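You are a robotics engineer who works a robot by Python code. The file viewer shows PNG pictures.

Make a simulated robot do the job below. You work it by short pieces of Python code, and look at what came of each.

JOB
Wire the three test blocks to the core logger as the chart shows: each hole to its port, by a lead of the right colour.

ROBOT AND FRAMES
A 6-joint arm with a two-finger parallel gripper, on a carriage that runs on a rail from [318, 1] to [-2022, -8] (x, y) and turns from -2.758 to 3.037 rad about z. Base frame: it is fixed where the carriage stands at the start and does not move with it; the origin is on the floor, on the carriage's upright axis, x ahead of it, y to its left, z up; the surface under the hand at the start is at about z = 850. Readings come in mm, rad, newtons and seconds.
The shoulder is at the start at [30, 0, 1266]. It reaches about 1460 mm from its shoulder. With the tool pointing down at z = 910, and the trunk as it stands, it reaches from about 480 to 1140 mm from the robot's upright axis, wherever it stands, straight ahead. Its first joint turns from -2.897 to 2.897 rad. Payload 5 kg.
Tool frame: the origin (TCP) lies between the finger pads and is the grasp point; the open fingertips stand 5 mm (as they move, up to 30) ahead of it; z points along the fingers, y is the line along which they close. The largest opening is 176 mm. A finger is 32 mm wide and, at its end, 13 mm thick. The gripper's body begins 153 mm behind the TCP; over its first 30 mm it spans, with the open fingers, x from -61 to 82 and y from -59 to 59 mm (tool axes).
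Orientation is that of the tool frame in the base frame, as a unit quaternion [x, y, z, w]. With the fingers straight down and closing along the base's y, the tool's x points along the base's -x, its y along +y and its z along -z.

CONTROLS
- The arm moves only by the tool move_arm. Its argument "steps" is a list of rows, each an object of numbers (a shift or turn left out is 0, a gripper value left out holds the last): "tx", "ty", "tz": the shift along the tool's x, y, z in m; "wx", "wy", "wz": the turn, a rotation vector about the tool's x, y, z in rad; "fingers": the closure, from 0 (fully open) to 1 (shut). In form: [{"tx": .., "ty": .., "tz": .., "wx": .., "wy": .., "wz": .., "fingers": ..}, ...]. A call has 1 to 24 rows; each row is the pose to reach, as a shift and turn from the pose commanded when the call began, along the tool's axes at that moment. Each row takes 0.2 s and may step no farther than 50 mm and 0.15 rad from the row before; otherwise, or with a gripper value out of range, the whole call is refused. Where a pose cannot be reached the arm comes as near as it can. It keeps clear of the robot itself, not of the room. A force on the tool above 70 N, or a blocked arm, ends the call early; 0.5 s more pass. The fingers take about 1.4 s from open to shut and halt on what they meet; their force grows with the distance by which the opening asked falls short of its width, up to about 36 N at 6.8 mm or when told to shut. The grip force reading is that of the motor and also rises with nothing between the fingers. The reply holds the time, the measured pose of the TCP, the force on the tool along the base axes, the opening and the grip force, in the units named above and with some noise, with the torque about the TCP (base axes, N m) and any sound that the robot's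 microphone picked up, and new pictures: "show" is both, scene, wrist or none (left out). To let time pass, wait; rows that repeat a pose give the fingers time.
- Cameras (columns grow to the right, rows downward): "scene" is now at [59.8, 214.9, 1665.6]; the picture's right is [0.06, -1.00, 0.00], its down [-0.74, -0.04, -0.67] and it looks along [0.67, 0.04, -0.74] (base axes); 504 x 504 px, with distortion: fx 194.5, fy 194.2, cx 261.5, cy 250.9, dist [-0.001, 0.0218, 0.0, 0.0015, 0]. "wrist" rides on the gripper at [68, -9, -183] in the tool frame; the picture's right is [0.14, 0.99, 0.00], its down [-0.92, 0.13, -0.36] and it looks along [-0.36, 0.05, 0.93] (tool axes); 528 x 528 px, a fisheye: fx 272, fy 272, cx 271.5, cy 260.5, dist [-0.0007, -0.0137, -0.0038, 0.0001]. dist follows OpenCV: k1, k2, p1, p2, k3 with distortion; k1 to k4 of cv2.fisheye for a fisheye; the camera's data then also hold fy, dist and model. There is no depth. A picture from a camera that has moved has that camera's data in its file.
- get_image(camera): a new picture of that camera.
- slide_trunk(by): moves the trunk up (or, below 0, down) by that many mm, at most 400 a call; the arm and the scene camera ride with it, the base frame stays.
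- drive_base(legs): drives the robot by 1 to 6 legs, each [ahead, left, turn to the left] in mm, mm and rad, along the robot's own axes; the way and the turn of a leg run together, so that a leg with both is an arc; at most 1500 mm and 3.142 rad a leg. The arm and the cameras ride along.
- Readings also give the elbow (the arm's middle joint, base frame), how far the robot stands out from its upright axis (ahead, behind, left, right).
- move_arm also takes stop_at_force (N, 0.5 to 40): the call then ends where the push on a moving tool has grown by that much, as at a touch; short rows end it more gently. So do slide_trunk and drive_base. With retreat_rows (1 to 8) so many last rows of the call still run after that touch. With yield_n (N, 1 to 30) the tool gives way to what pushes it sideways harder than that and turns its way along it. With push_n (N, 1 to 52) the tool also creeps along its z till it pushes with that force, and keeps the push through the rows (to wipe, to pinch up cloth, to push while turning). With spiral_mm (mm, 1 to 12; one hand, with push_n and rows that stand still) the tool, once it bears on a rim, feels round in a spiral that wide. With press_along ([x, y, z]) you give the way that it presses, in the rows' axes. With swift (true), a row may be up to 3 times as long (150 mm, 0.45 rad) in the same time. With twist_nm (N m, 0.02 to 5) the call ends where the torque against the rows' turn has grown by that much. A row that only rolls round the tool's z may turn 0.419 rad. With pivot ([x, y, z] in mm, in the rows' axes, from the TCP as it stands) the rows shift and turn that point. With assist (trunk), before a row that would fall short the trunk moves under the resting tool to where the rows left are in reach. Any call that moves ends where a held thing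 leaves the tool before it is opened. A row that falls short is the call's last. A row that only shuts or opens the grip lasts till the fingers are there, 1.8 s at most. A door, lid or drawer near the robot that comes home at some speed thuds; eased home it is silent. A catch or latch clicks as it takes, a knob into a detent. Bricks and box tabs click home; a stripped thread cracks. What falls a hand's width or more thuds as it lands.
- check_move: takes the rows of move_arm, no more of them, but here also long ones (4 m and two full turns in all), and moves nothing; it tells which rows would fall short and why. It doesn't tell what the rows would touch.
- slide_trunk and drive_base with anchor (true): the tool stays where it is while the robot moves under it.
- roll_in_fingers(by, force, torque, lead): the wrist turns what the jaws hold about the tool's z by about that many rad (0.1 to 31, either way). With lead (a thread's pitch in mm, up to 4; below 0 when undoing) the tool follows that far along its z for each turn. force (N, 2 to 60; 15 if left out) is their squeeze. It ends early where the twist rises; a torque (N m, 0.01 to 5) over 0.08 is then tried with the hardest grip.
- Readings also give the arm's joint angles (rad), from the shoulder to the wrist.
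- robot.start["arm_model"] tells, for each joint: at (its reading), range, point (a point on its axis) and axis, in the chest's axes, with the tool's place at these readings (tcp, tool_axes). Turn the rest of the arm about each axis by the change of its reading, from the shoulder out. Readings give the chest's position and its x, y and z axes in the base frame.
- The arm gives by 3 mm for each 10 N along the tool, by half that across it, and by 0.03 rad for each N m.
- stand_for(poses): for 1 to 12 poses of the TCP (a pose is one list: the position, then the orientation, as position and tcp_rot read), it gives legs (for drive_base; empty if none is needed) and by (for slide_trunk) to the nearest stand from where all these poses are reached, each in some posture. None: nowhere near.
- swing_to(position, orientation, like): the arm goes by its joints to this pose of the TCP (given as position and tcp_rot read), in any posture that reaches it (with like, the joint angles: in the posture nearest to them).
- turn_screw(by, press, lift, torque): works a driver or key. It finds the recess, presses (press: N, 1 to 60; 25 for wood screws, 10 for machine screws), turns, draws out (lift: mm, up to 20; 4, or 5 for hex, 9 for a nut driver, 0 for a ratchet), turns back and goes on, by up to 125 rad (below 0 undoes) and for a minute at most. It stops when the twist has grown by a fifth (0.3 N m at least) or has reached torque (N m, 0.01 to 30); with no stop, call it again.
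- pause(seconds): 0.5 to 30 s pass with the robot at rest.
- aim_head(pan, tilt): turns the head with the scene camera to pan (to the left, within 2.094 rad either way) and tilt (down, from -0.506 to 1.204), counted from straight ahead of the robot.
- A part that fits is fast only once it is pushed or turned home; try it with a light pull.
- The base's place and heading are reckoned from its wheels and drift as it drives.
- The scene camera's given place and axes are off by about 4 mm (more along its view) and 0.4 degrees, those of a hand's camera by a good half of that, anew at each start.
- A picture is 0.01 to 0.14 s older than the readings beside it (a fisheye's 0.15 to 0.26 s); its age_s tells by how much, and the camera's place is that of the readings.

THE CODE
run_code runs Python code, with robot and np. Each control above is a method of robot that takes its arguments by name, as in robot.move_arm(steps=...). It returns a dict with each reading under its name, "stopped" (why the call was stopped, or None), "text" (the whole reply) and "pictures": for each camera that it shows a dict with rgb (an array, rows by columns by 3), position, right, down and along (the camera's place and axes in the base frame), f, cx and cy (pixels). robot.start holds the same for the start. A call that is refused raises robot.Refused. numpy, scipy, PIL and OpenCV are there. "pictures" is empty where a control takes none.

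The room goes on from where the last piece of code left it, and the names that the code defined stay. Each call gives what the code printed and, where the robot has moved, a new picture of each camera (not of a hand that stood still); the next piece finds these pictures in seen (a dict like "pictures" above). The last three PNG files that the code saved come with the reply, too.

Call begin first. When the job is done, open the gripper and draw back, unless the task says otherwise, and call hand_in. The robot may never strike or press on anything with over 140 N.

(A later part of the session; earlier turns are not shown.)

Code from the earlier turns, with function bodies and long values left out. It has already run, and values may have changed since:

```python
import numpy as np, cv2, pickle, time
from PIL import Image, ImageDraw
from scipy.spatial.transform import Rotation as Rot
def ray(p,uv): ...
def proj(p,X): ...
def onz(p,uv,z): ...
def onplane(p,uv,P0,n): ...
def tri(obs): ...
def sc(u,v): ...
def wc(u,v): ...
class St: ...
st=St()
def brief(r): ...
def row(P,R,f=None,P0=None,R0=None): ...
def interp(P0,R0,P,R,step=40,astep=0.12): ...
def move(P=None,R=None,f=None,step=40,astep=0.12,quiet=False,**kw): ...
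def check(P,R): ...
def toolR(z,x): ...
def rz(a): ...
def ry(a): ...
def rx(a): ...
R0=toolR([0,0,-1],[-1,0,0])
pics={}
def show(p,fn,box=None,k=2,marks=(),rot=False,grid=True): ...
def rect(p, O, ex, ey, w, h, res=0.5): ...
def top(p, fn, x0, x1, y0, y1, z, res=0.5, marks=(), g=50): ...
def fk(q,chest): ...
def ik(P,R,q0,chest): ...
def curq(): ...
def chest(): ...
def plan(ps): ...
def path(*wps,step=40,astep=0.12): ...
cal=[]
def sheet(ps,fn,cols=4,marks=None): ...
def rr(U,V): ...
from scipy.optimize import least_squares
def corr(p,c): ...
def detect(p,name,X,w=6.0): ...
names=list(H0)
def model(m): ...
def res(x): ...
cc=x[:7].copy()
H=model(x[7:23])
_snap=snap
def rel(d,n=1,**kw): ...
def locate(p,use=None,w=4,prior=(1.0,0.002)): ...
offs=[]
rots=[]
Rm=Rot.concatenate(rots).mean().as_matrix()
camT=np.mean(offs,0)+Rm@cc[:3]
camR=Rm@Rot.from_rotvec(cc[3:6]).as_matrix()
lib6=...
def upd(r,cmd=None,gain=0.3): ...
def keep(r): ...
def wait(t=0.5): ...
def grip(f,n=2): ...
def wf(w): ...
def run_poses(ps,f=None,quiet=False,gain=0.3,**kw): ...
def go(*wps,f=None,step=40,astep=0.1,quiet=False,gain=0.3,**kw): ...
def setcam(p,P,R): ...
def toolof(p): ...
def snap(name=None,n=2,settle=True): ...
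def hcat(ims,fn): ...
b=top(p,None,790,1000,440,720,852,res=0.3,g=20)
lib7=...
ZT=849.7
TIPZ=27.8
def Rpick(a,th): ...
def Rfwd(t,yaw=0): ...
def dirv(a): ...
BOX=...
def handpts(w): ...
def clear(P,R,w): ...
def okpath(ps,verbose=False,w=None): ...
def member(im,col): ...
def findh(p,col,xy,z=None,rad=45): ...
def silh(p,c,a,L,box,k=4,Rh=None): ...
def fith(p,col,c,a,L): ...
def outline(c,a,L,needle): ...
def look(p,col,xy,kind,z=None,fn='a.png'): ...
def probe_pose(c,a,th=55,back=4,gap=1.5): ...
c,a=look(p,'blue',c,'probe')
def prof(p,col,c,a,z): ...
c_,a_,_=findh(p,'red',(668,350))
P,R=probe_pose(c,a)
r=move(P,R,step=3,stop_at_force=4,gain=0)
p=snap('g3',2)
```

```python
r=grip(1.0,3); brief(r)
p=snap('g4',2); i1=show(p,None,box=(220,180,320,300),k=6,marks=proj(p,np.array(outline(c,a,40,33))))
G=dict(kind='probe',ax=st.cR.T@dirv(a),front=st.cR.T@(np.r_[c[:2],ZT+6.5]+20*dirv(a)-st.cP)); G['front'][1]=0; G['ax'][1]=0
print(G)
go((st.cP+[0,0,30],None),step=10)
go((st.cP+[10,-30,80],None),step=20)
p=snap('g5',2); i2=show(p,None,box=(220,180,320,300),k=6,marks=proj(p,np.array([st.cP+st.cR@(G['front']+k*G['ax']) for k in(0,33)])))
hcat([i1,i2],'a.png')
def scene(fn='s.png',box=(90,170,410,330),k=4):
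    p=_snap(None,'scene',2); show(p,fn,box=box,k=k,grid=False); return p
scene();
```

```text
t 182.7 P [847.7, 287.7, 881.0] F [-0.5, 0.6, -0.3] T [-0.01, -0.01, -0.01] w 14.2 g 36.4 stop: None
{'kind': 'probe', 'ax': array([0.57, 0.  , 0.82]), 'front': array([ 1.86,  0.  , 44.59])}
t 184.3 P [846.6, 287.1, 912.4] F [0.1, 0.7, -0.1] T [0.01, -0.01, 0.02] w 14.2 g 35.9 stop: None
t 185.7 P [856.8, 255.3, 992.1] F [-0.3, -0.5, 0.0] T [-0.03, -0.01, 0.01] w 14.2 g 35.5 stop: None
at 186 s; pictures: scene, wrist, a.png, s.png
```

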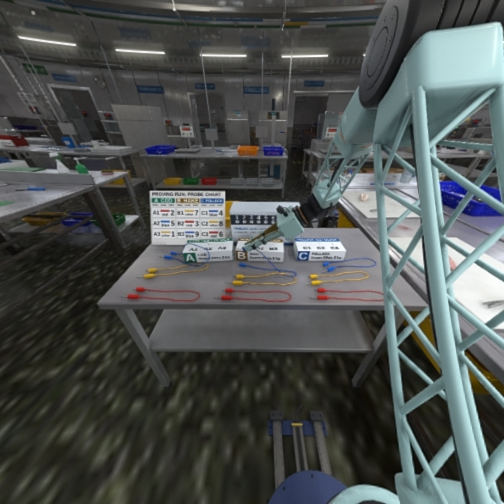

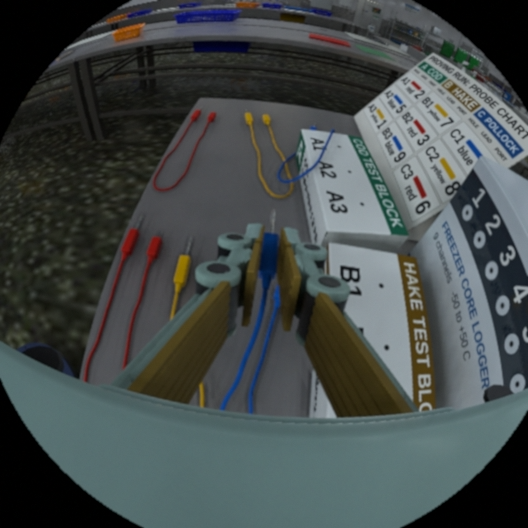

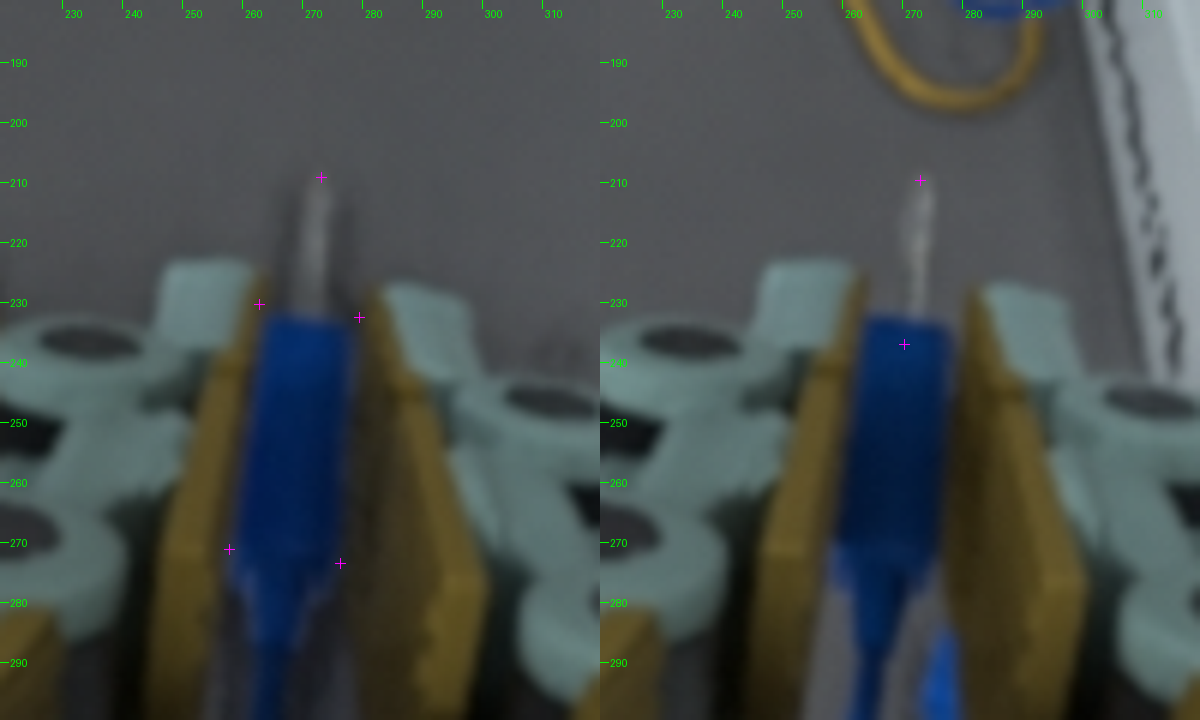

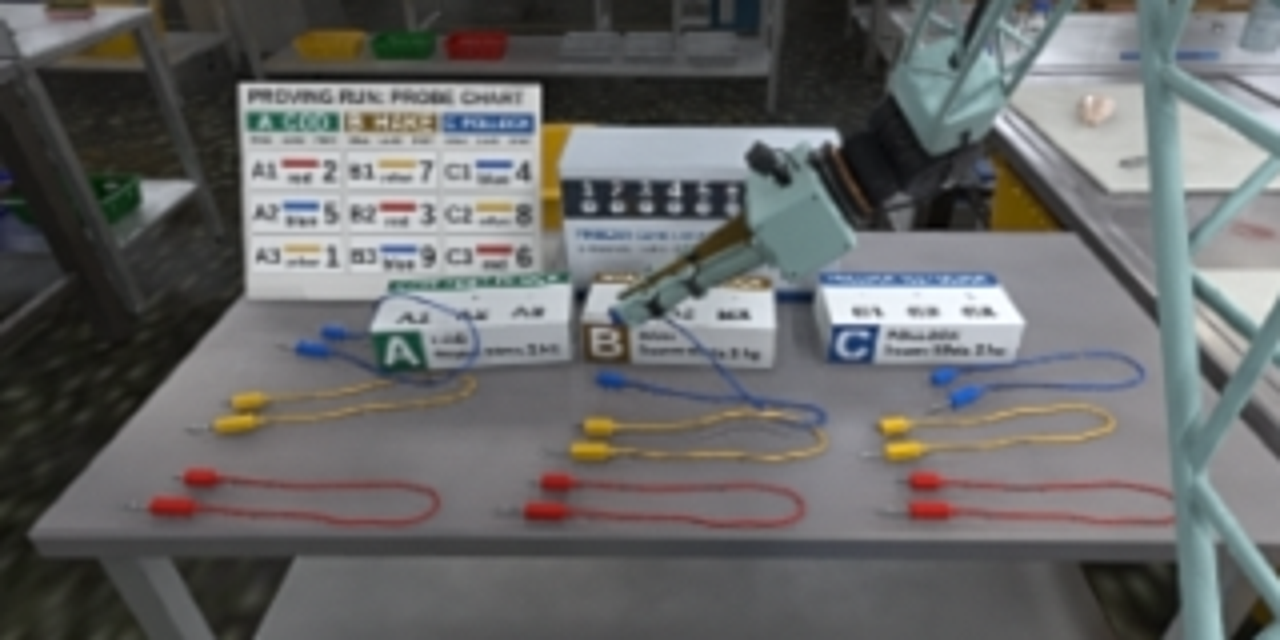

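```python
def Rins(yaw):
    t=np.degrees(np.arctan2(G['ax'][0],G['ax'][2]))
    return Rfwd(t,yaw)
G['tip']=G['front']+33*G['ax']
def tipw(): return st.cP+st.cR@G['tip']
def at(tip,R): return (np.array(tip,float)-R@G['tip'],R)
Ri=Rins(-40); print(Ri@G['ax'])
Rmid=rz(-70)@R0
wps=[at([880,230,965],Rmid),at([930,160,960],Ri),at(H['B3']+[0,0,15],Ri)]
okpath(path(*wps),True)
go(*wps,step=25,astep=0.08)
p=snap('h1',3); q,ob,e=locate(p); print([o[0] for o in ob],e.std(),toolof(q)[0]-st.cP)
show(p,'a.png',box=(220,160,320,260),k=9,marks=[proj(p,tipw()),proj(q,H['B3'])])
scene();
```

```text
[-0.  0. -1.]
plan: err 0.0000 jump 0.16 min|q6| 0.72 end [-0.37  0.59  0.    1.72 -0.87  0.72  1.71] {}
t 192.4 P [960.3, 161.2, 999.0] F [-0.7, 0.0, -0.6] T [-0.01, -0.05, 0.01] w 14.2 g 35.9 stop: None
['B1', 'B2', 'B3', 'C1', 'C2', 'p2', 'p3', 'p4', 'p5', 'p8'] 0.05195358020142475 [-0.41 -0.03 -1.65]
at 193 s; pictures: scene, wrist, a.png, s.png
```

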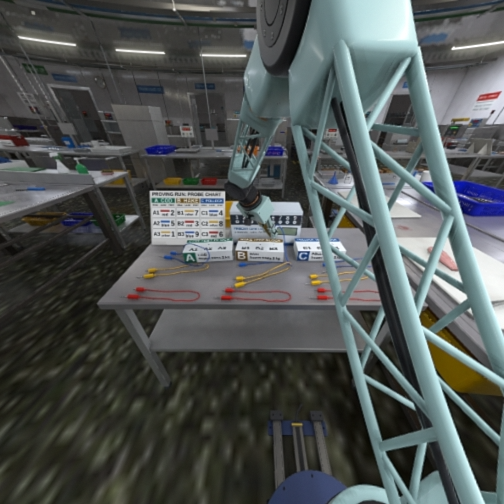

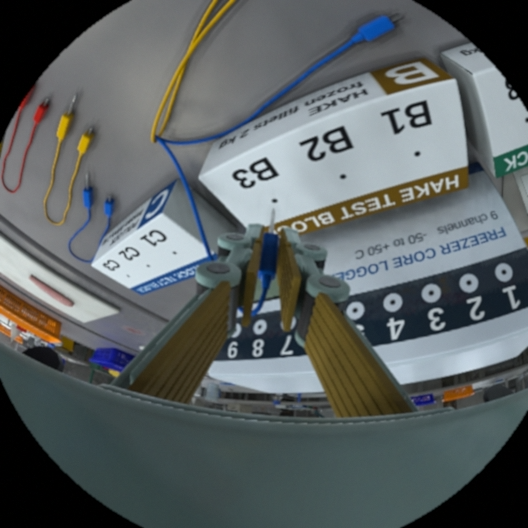

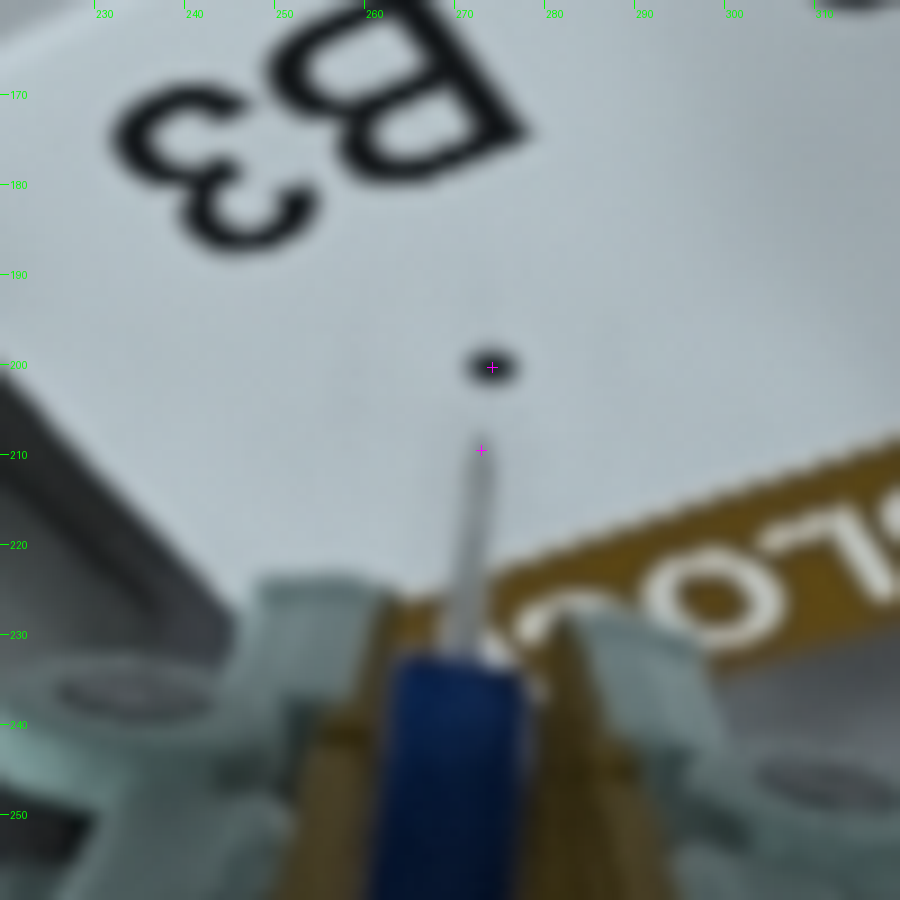

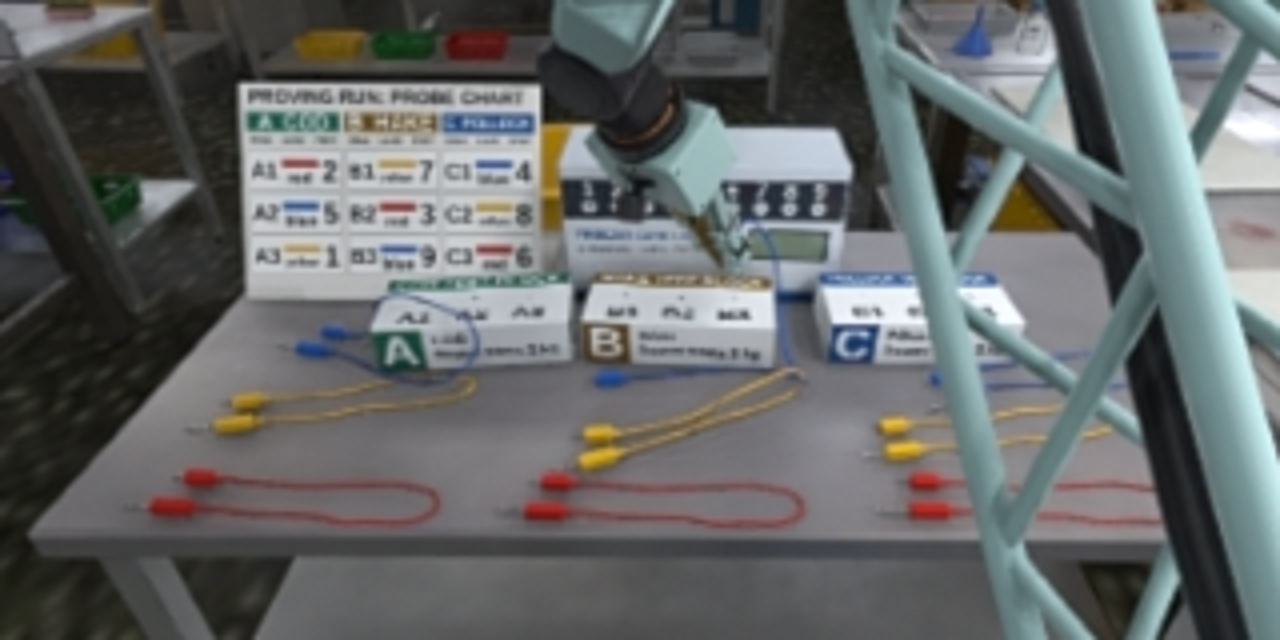

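```python
def vis(name=None,n=3,use=None,w=4):
    p=snap(None,n); q,ob,e=locate(p,use,w)
    P,R=toolof(q); d=P-st.cP
    if len(ob)>=2 and np.linalg.norm(d)<5 and e.std()<0.35: st.cP,st.cR=P,R
    else: print('vis rejected'); q=p
    print('vis',[o[0] for o in ob],'res %.2f'%e.std(),'d',d)
    if name: pics[name]=q
    return q
G['tip']=G['front']+35*G['ax']
q=vis()
go(at(H['B3']+[0,0,5],Ri),step=5,gain=0)
q=vis('h2'); print('tip-hole',tipw()-H['B3'])
i1=show(q,None,box=(250,185,300,235),k=12,marks=[proj(q,tipw()),proj(q,H['B3'])])
r=move(*at(H['B3']+[0,0,-8],Ri),step=1.5,stop_at_force=3,gain=0); print(r['text'].split('\n')[-1])
r=wait(0.6); brief(r)
p=snap('h3',3); q,ob,e=locate(p,[n for n in names if n!='B3']); P,R=toolof(q); print('tip-hole',P+R@G['tip']-H['B3'])
i2=show(q,None,box=(250,185,300,235),k=12,marks=[proj(q,P+R@G['tip']),proj(q,H['B3'])])
hcat([i1,i2],'a.png')
```

```text
vis ['B1', 'B2', 'B3', 'C1', 'C2', 'p2', 'p3', 'p4', 'p5', 'p8'] res 0.05 d [-0.37 -0.05 -1.64]
t 194.2 P [961.1, 161.0, 993.2] F [0.1, 0.4, -0.7] T [-0.01, 0.03, -0.03] w 14.2 g 35.5 stop: None
vis rejected
vis ['B1', 'B2', 'B3', 'C1', 'C2', 'p2', 'p3', 'p4', 'p5', 'p8', 'p9'] res 0.37 d [0.7  0.06 0.84]
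tip-hole [0. 0. 5.]
t 196.8 P [960.5, 159.8, 981.5] F [0.9, 0.3, -0.6] T [-0.01, 0.03, -0.04] w 14.2 g 35.4 stop: None
head pan, tilt: [-0.002, 0.599]
t 197.4 P [960.4, 159.8, 981.7] F [0.1, 0.2, -0.7] T [0.04, 0.02, -0.02] w 14.2 g 35.8 stop: None
tip-hole [ 0.37 -0.99 -6.1 ]
at 198 s; pictures: scene, wrist, a.png
```

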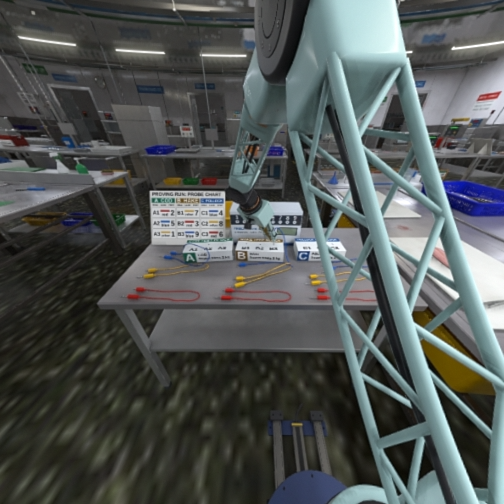

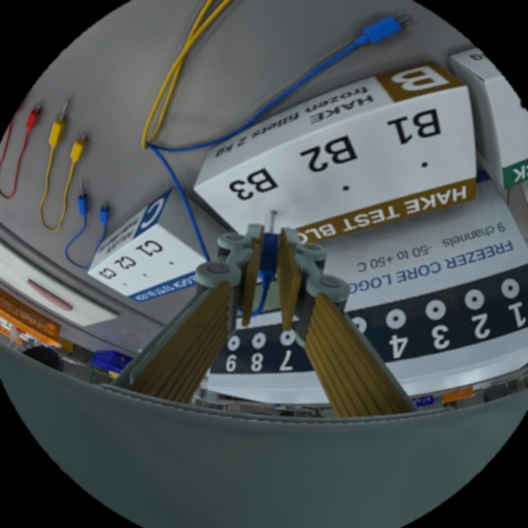

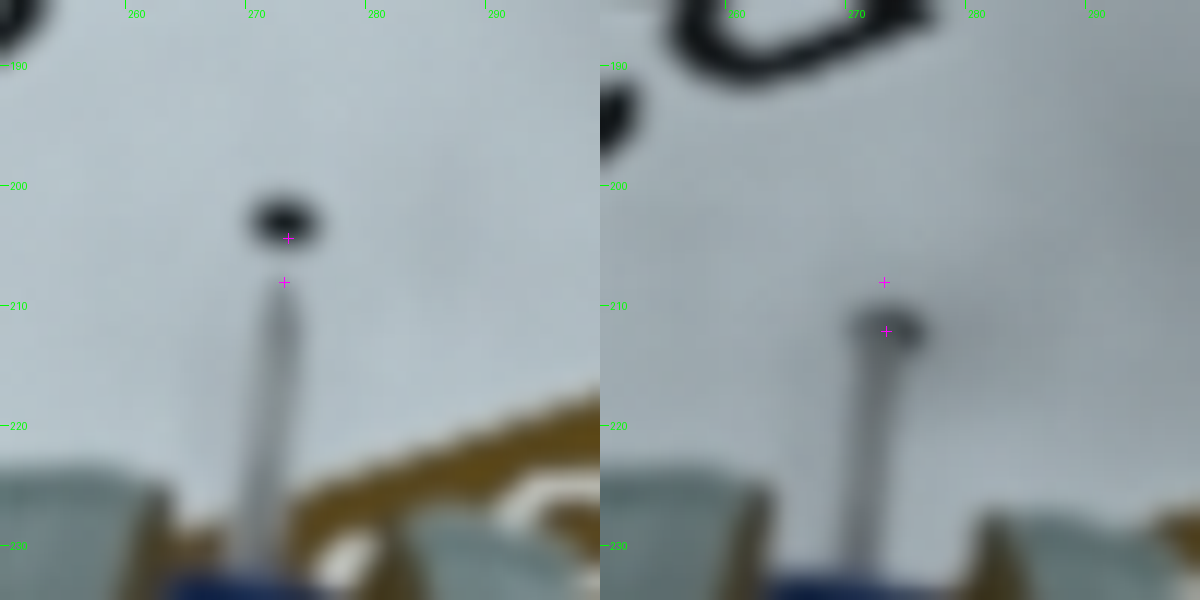

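```python
def locate(p,use=None,w=4,prior=(1.0,0.002)):
    ob=[]
    for n in (use or names):
        if n in done: continue
        d=detect(p,n,H[n],w)
        if d is not None: ob.append((n,d[0]))
    if not ob: return p,[],np.ones((1,2))
    while True:
        def res(d):
            q=corr(p,d)
            return np.r_[np.concatenate([proj(q,H[n])-u for n,u in ob])/0.1,d[:3]/prior[0],d[3:]/prior[1]]
        s=least_squares(res,np.zeros(6),loss='soft_l1',f_scale=1,x_scale=[1,1,1,.003,.003,.003])
        e=res(s.x)[:-6].reshape(-1,2)*0.1; m=np.linalg.norm(e,axis=1)
        if m.max()>0.45 and len(ob)>2: ob.pop(int(m.argmax()))
        else: break
    return corr(p,s.x),ob,e
done=set(['B3'])
q=vis()
for d in(12,18,24,28,31,33,35,37):
    r=move(*at(H['B3']+[0,0,-d],Ri),step=1.5,stop_at_force=10,gain=0,quiet=True); ok=st.ok
    r=wait(0.6); print(d,ok,r['contact_force'],r['ft_torque'],tipw()-H['B3'],r['text'].split('\n')[-1] if 'sound' in r['text'] else '')
    if not ok: break
q=vis('h4'); print('tip-hole',tipw()-H['B3'])
show(q,'a.png',box=(220,190,320,290),k=8,marks=[proj(q,H['B3'])])
```

```text
vis ['B1', 'B2', 'C1', 'C2', 'p2', 'p3', 'p4', 'p8', 'p9'] res 0.07 d [ 0.36 -0.81  1.86]
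12 True [3.1, 0.8, 0.2] [-0.01, -0.25, 0.01] [  0.   0. -12.] 
18 True [3.7, -0.2, 3.0] [-0.09, -0.27, 0.06] [  0.   0. -18.] 
24 True [1.5, -0.5, 6.5] [-0.13, -0.2, 0.0] [  0.   0. -24.] 
28 True [2.0, -1.0, 5.8] [-0.2, -0.28, -0.01] [  0.   0. -28.] 
31 True [1.3, 0.1, 5.3] [-0.1, -0.27, 0.0] [  0.   0. -31.] 
33 True [1.7, -2.8, 5.6] [-0.22, -0.26, -0.05] [  0.   0. -33.] 
35 True [2.5, -0.2, 6.1] [-0.19, -0.19, -0.01] [  0.   0. -35.] 
37 True [1.4, -0.6, 4.9] [-0.18, -0.18, -0.02] [  0.   0. -37.] 
vis ['B1', 'B2', 'C1', 'C2', 'p2', 'p3', 'p4', 'p7', 'p8', 'p9'] res 0.07 d [ 0.13 -0.49  2.07]
tip-hole [  0.61  -0.62 -34.78]
at 212 s; pictures: scene, wrist, a.png
```

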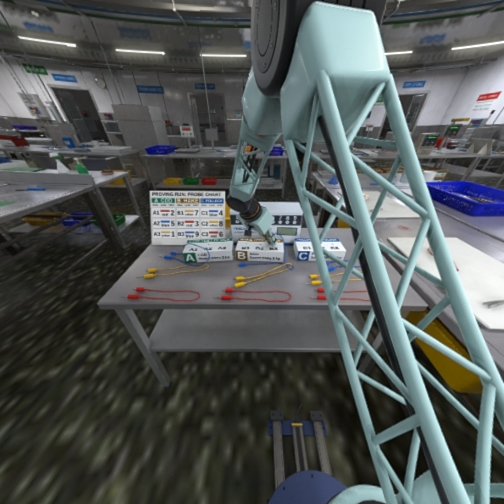

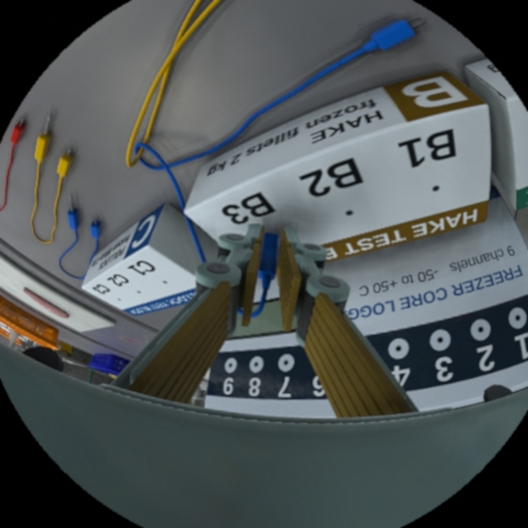

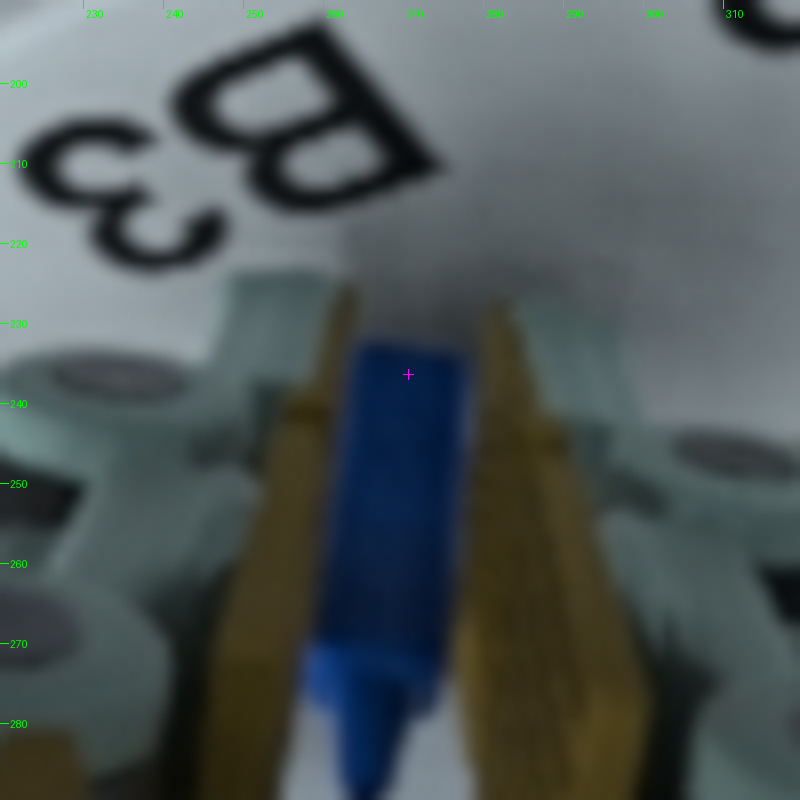

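```python
for k in range(6):
    r=move(st.cP+[0,0,-1.3],step=1.5,stop_at_force=10,gain=0,quiet=True); ok=st.ok; tx=r['text']
    r=wait(0.6); print(ok,r['contact_force'],r['ft_torque'],tipw()-H['B3'],[l for l in tx.split('\n') if 'sound' in l or 'hear' in l], list(r.keys())[-5:])
    if not ok or r['contact_force'][2]>12: break
q=vis('h4'); print('tip-hole',tipw()-H['B3'])
show(q,'a.png',box=(220,190,320,290),k=8,marks=[proj(q,H['B3'])])
```

```text
True [2.4, -0.9, 8.1] [-0.23, -0.19, 0.02] [  0.61  -0.62 -36.08] [] ['stands out', 'chest position', 'chest axes', 'head pan, tilt', 'pictures']
True [1.5, -1.1, 11.3] [-0.21, -0.21, 0.01] [  0.61  -0.62 -37.38] [] ['stands out', 'chest position', 'chest axes', 'head pan, tilt', 'pictures']
True [1.0, -1.5, 12.1] [-0.23, -0.26, -0.02] [  0.61  -0.62 -38.68] [] ['stands out', 'chest position', 'chest axes', 'head pan, tilt', 'pictures']
vis ['B1', 'B2', 'p2', 'p3', 'p4', 'p7', 'p8', 'p9'] res 0.05 d [-0.06  0.14  3.5 ]
tip-hole [  0.91  -0.68 -35.04]
at 215 s; pictures: scene, wrist, a.png
```

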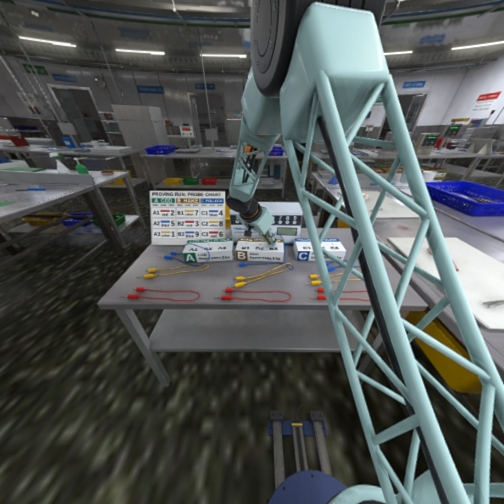

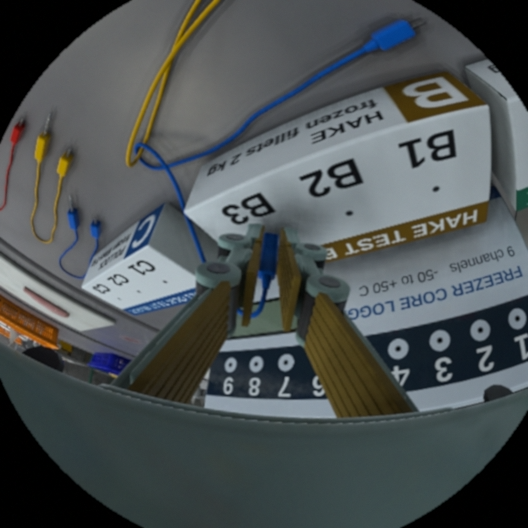

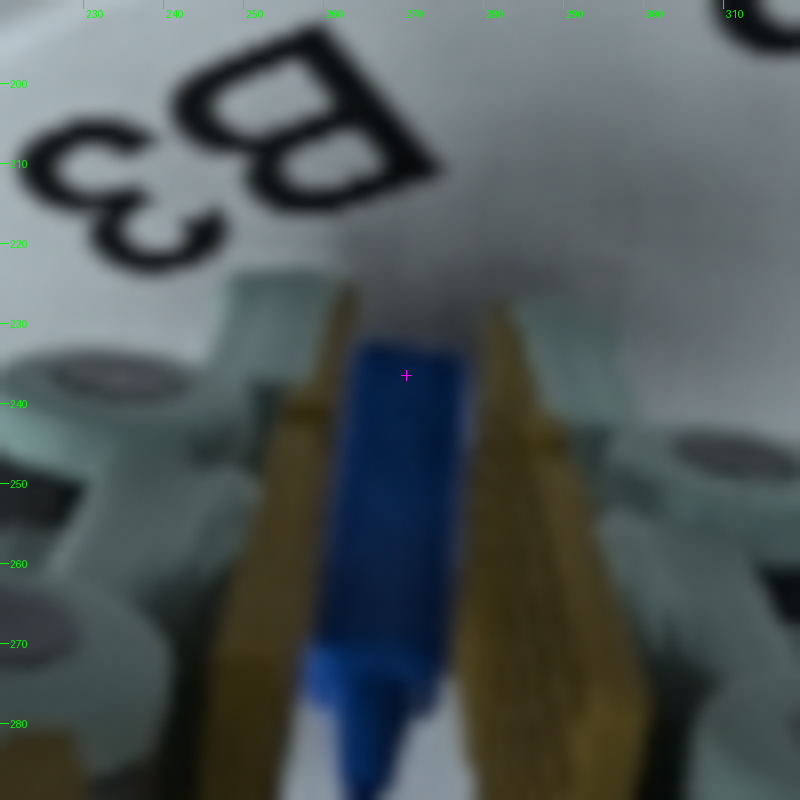

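```python
P=st.cP.copy()
r=move(st.cP+[0,0,4],step=2,gain=0); st.cP=P; brief(wait(0.6))
grip(wf(32),2)
go((st.cP-st.cR[:,2]*45,None),step=12)
p=snap('h5',2); show(p,'a.png',box=(170,130,370,330),k=4)
go((st.cP-st.cR[:,2]*60,None),([860,230,1060],R0))
grip(wf(110))
p=snap('v1',2); show(p,'b.png',rot=True)
scene();
```

```text
t 215.8 P [959.6, 160.7, 952.1] F [2.3, -2.6, 6.1] T [-0.2, -0.19, -0.04] w 14.2 g 36.2 stop: None
t 216.4 P [959.6, 160.7, 952.1] F [1.8, -2.7, 6.7] T [-0.21, -0.21, -0.04] w 14.2 g 35.7 stop: None
t 219.3 P [941.1, 177.1, 986.0] F [-0.3, -0.2, 0.1] T [-0.02, -0.04, -0.01] w 31.7 g 0.0 stop: None
t 222.6 P [860.2, 229.7, 1060.0] F [-0.9, -0.4, -0.3] T [0.13, 0.0, 0.03] w 31.7 g 0.0 stop: None
at 224 s; pictures: scene, wrist, a.png, b.png, s.png
```

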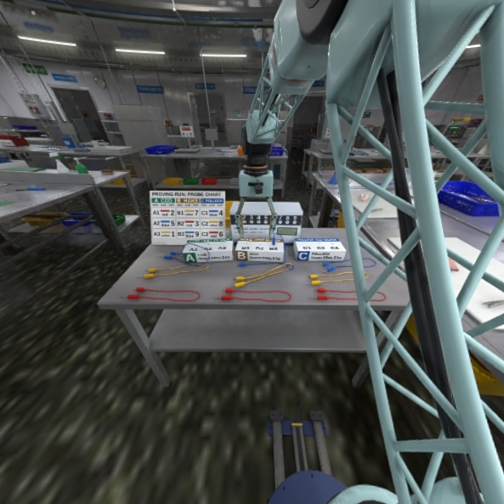

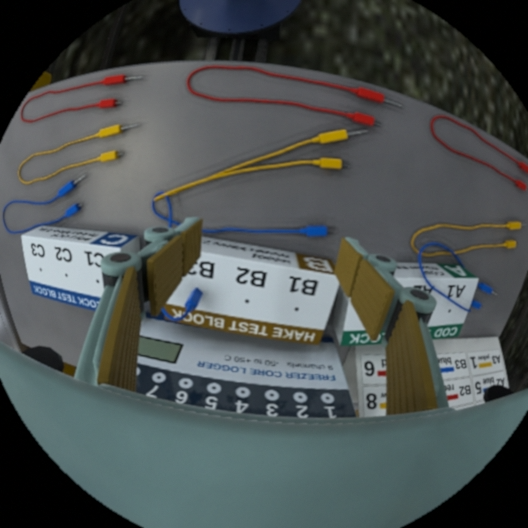

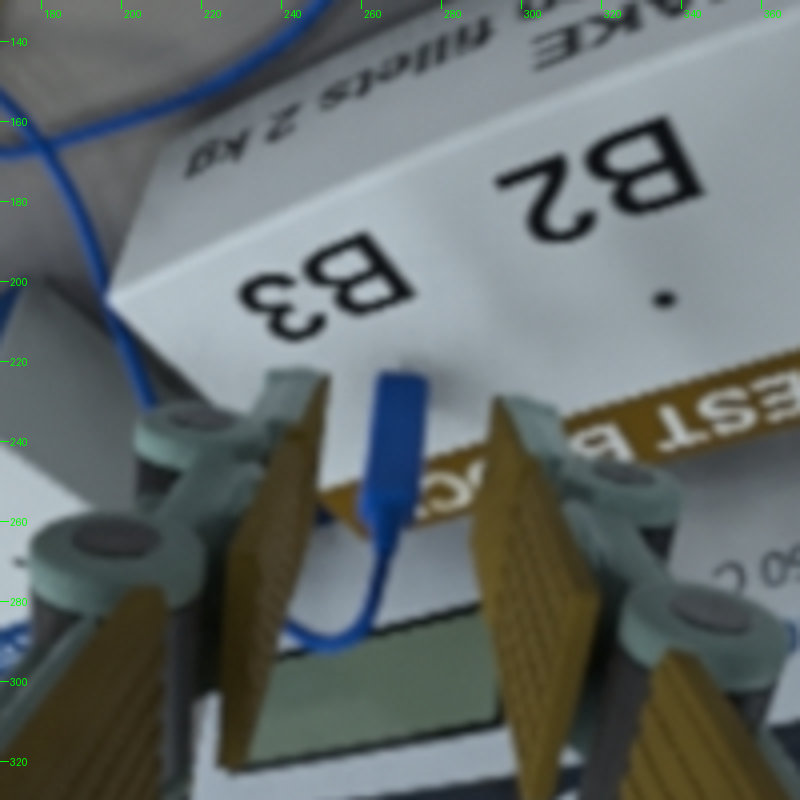

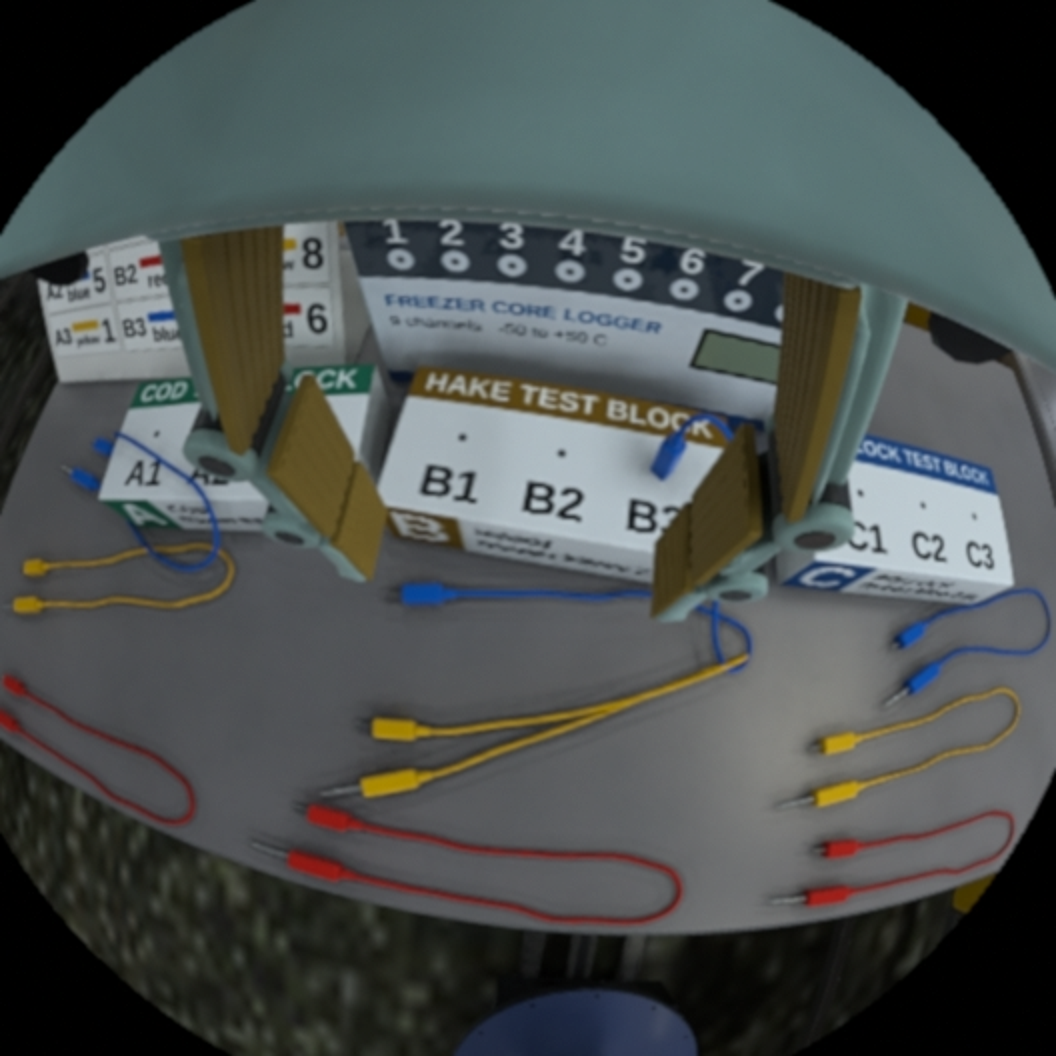

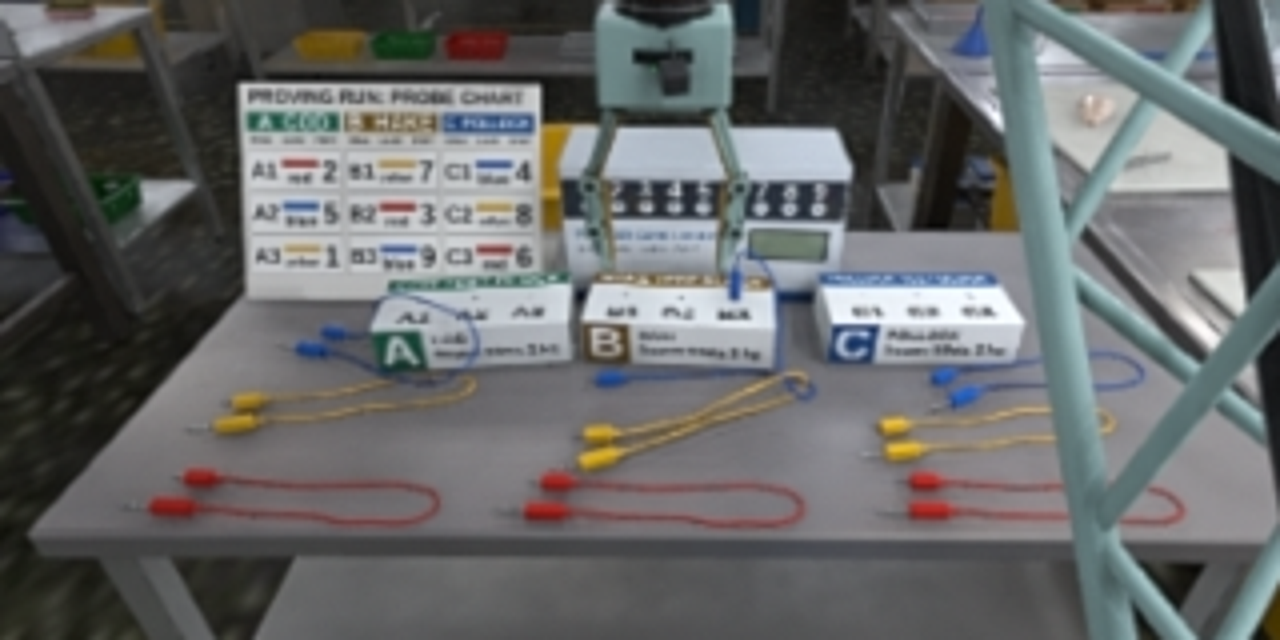

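```python
p=pics['h5']; q,ob,e=locate(p); print([o[0] for o in ob],e.std())
pts=[H['B3']+rz(-40)@np.array([sx*7,sy*7,z]) for sx in(-1,) for sy in(-1,1) for z in(0,40)]
i1=show(q,None,box=(240,200,300,280),k=9,marks=proj(q,np.array(pts)))
q,ob,e=locate(pics['c13']if False else corr(cal[13],cc))
i2=top(q,None,900,1060,80,350,914.7,res=0.35,g=20)
hcat([i1,i2],'b.png')
c,a=look(pics['v1'],'blue',(885,300),'plug',fn=None)
def plug_pose(c,a,th=0,back=4,gap=1.5):
    R=Rpick(a,th)@rz(180)
    if th==0:
        t=c-back*dirv(a); t[2]=c[2]-7+gap
        return t-R@np.array([0,0,TIPZ]),R
    c1=c-back*dirv(a); c1[2]=c[2]-7+gap
    return c1-R@np.array([16,0,TIPZ]),R
P,R=plug_pose(c,a); print(P,R[:,0],clear(P,R,24))
go((P+[0,0,100],R),f=wf(70))
p=snap('g1',3); c,a=look(p,'blue',c,'plug')
```

```text
['B1', 'B2', 'p1', 'p2', 'p3', 'p4', 'p7', 'p8', 'p9'] 0.07263730738638015
handle [886.02 299.71 856.7 ] 98.3 len 37.7 -> fit [885.72 300.18 856.7 ] 99.2 err 0.130
[886.36 296.24 879.  ] [ 0.16 -0.99  0.  ] {'A': np.float64(39.508267451478545), 'B': np.float64(-0.49184128889022105), 'C': np.float64(229.24312580405103), 'logger': np.float64(114.57833672459319), 'chart': np.float64(162.92878028637443), 'table': np.float64(1.9276859504132489), 'bench': np.float64(679.2388296413434)}
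t 228.3 P [886.2, 297.1, 979.0] F [0.5, 0.2, 0.3] T [0.04, 0.03, 0.0] w 70.1 g 0.0 stop: None
handle [885.14 301.47 856.7 ] 99.8 len 35.8 -> fit [885.33 301.28 856.7 ] 99.2 err 0.122
at 229 s; pictures: scene, wrist, b.png, a.png
```

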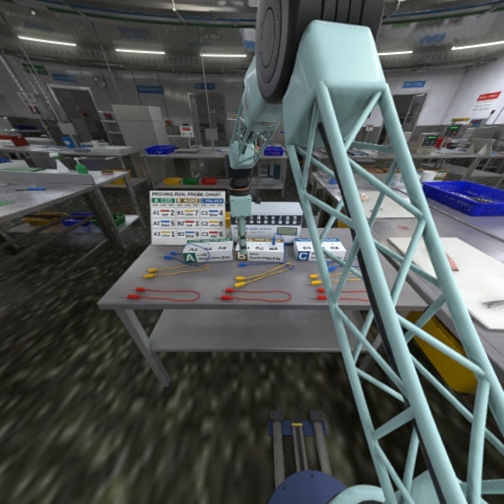

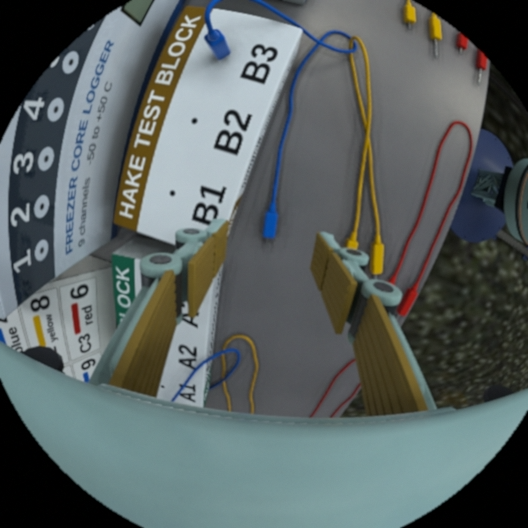

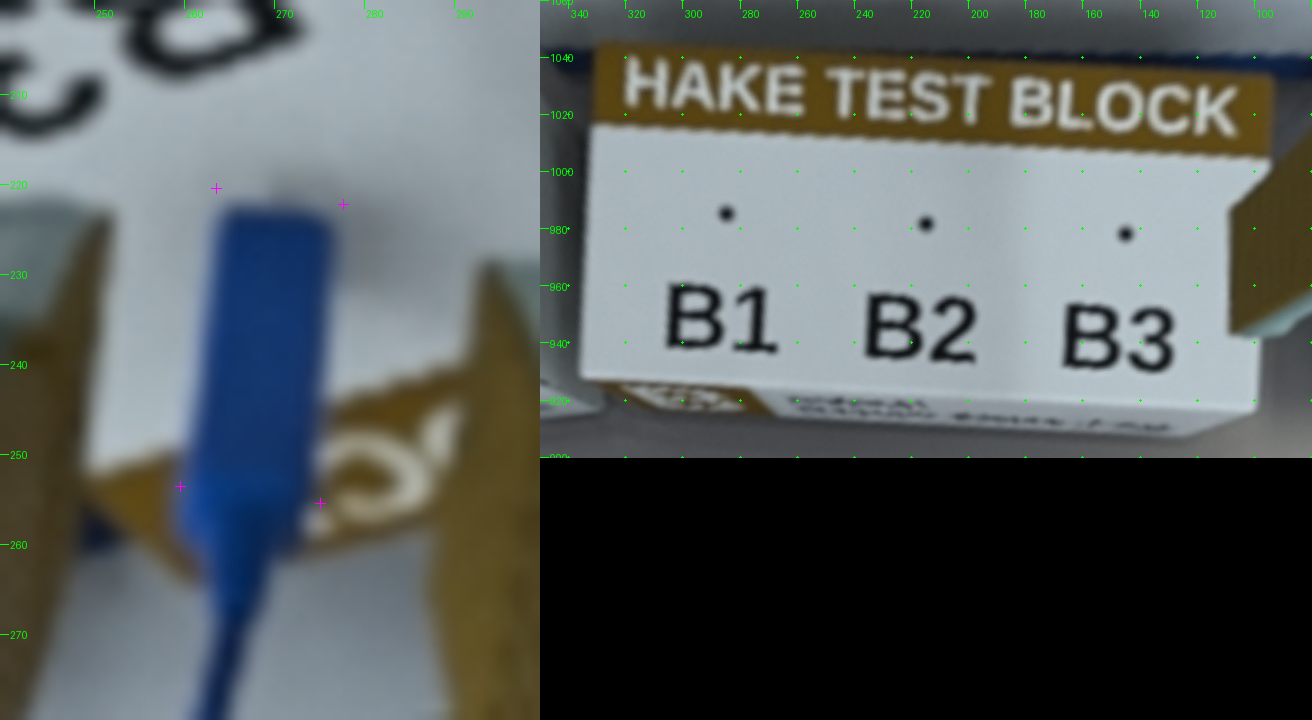

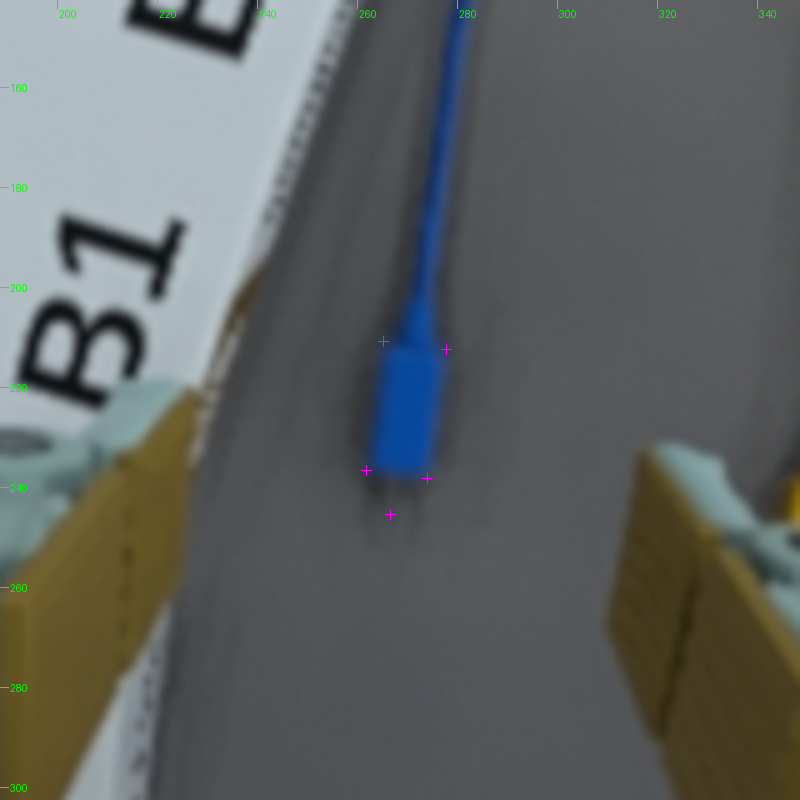

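```python
for b in 'ABC':
    d=H[b+'1']-H[b+'3']; BOX[b]=([H[b+'2'][0],H[b+'2'][1],882.2],[60,120,32.5],np.degrees(np.arctan2(-d[0],d[1])))
def plug_pose(c,a,lean=0,back=8,gap=1.5,w=24):
    d=dirv(a); R=Rot.from_rotvec(d*np.radians(lean)).as_matrix()@Rpick(a,0)@rz(180)
    dep=7-gap-abs(np.sin(np.radians(lean)))*(w/2+8)
    return c-back*d-R@np.array([0,0,TIPZ-dep]),R
P,R=plug_pose(c,a,lean=-7,w=22); print(P,R[:,2],clear(P,R,22))
assert R[0,2]>0
grip(wf(22))
go((P-R[:,2]*60,R)); go((P-R[:,2]*20,R),step=10,stop_at_force=4,gain=0.2)
p=snap('g2',2); i1=show(p,None,box=(220,190,320,310),k=6,marks=proj(p,np.array(outline(c,a,30,12))))
r=move(P,R,step=3,stop_at_force=4,gain=0)
p=snap('g3',2); i2=show(p,None,box=(220,190,320,310),k=6,marks=proj(p,np.array(outline(c,a,30,12))))
hcat([i1,i2],'a.png')
```

```text
[883.66 292.9  881.13] [ 0.12  0.02 -0.99] {'A': np.float64(37.03917945228261), 'B': np.float64(1.9528701892459424), 'C': np.float64(221.8727902691945), 'logger': np.float64(136.05660438348974), 'chart': np.float64(181.44251607591397), 'table': np.float64(1.2710862056921286), 'bench': np.float64(670.0877779696979)}
t 230.6 P [877.3, 293.3, 940.1] F [-0.2, 0.0, -0.7] T [-0.02, -0.01, 0.01] w 22.0 g 0.1 stop: None
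t 232.6 P [880.5, 291.3, 901.7] F [0.2, 0.1, 0.1] T [0.0, -0.03, 0.02] w 22.0 g 0.0 stop: None
t 235.0 P [881.6, 292.9, 880.8] F [0.0, -0.7, -0.4] T [0.02, 0.01, -0.01] w 22.0 g 0.1 stop: None
at 235 s; pictures: scene, wrist, a.png
```

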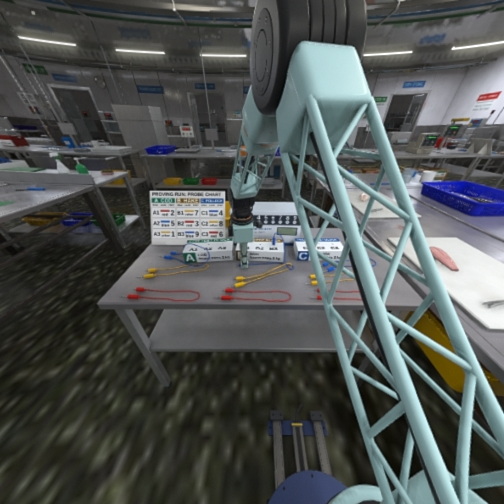

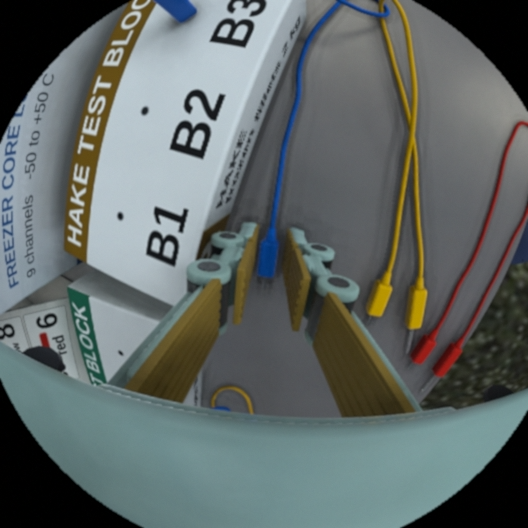

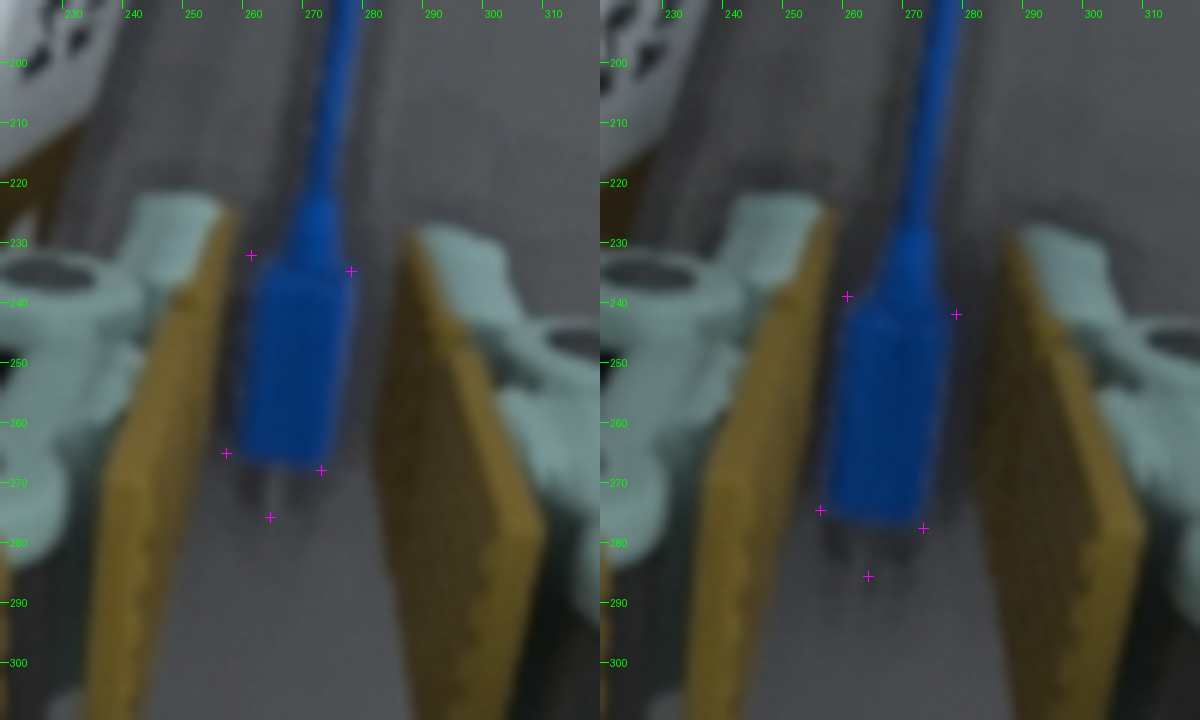

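```python
q=vis('g3')
c,a,e=fith(q,'blue',c,a,30); print(c,a,e)
r=grip(1.0,3); brief(r)
G=dict(kind='plug',ax=st.cR.T@dirv(a),front=st.cR.T@(np.r_[c[:2],ZT+7]+15*dirv(a)-st.cP)); print(G); G['front'][1]=0; G['ax'][1]=0; G['ax']/=np.linalg.norm(G['ax'])
G['tip']=G['front']+12*G['ax']
Rp=rz(-0.5)@R0
go((st.cP-st.cR[:,2]*40,None),step=10)
go(at([870,270,960],rz(95)@R0),at([890,140,1000],rz(45)@R0),at([970,33,1010],Rp),at(H['p9']+[-15,0,0],Rp),step=25)
q=vis('h1'); print(tipw()-H['p9'])
show(q,'a.png',box=(215,220,315,340),k=8,marks=[proj(q,tipw()),proj(q,H['p9'])])
scene();
```

```text
vis ['A3', 'B1', 'B2'] res 0.02 d [-0.68 -0.64  0.31]
[885.08 301.3  856.7 ] 99.2305846206789 0.13332698964084277
t 236.9 P [883.4, 293.0, 882.9] F [-0.2, -0.4, 1.6] T [-0.03, 0.01, 0.02] w 14.4 g 35.7 stop: None
{'kind': 'plug', 'ax': array([-1., -0., -0.]), 'front': array([-23.62,  -0.57,  24.95])}
t 238.2 P [877.8, 291.0, 921.1] F [0.6, -0.5, -1.2] T [-0.04, 0.07, -0.01] w 14.4 g 35.6 stop: None
t 244.1 P [1019.5, 33.2, 1022.8] F [0.4, -0.3, 0.6] T [-0.01, -0.02, 0.02] w 14.1 g 35.5 stop: None
vis ['B1', 'B2', 'C1', 'C2', 'C3', 'p2', 'p3', 'p4', 'p5', 'p6'] res 0.07 d [ 0.05 -0.25 -0.03]
[-15.    -0.52  -0.48]
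at 245 s; pictures: scene, wrist, a.png, s.png
```

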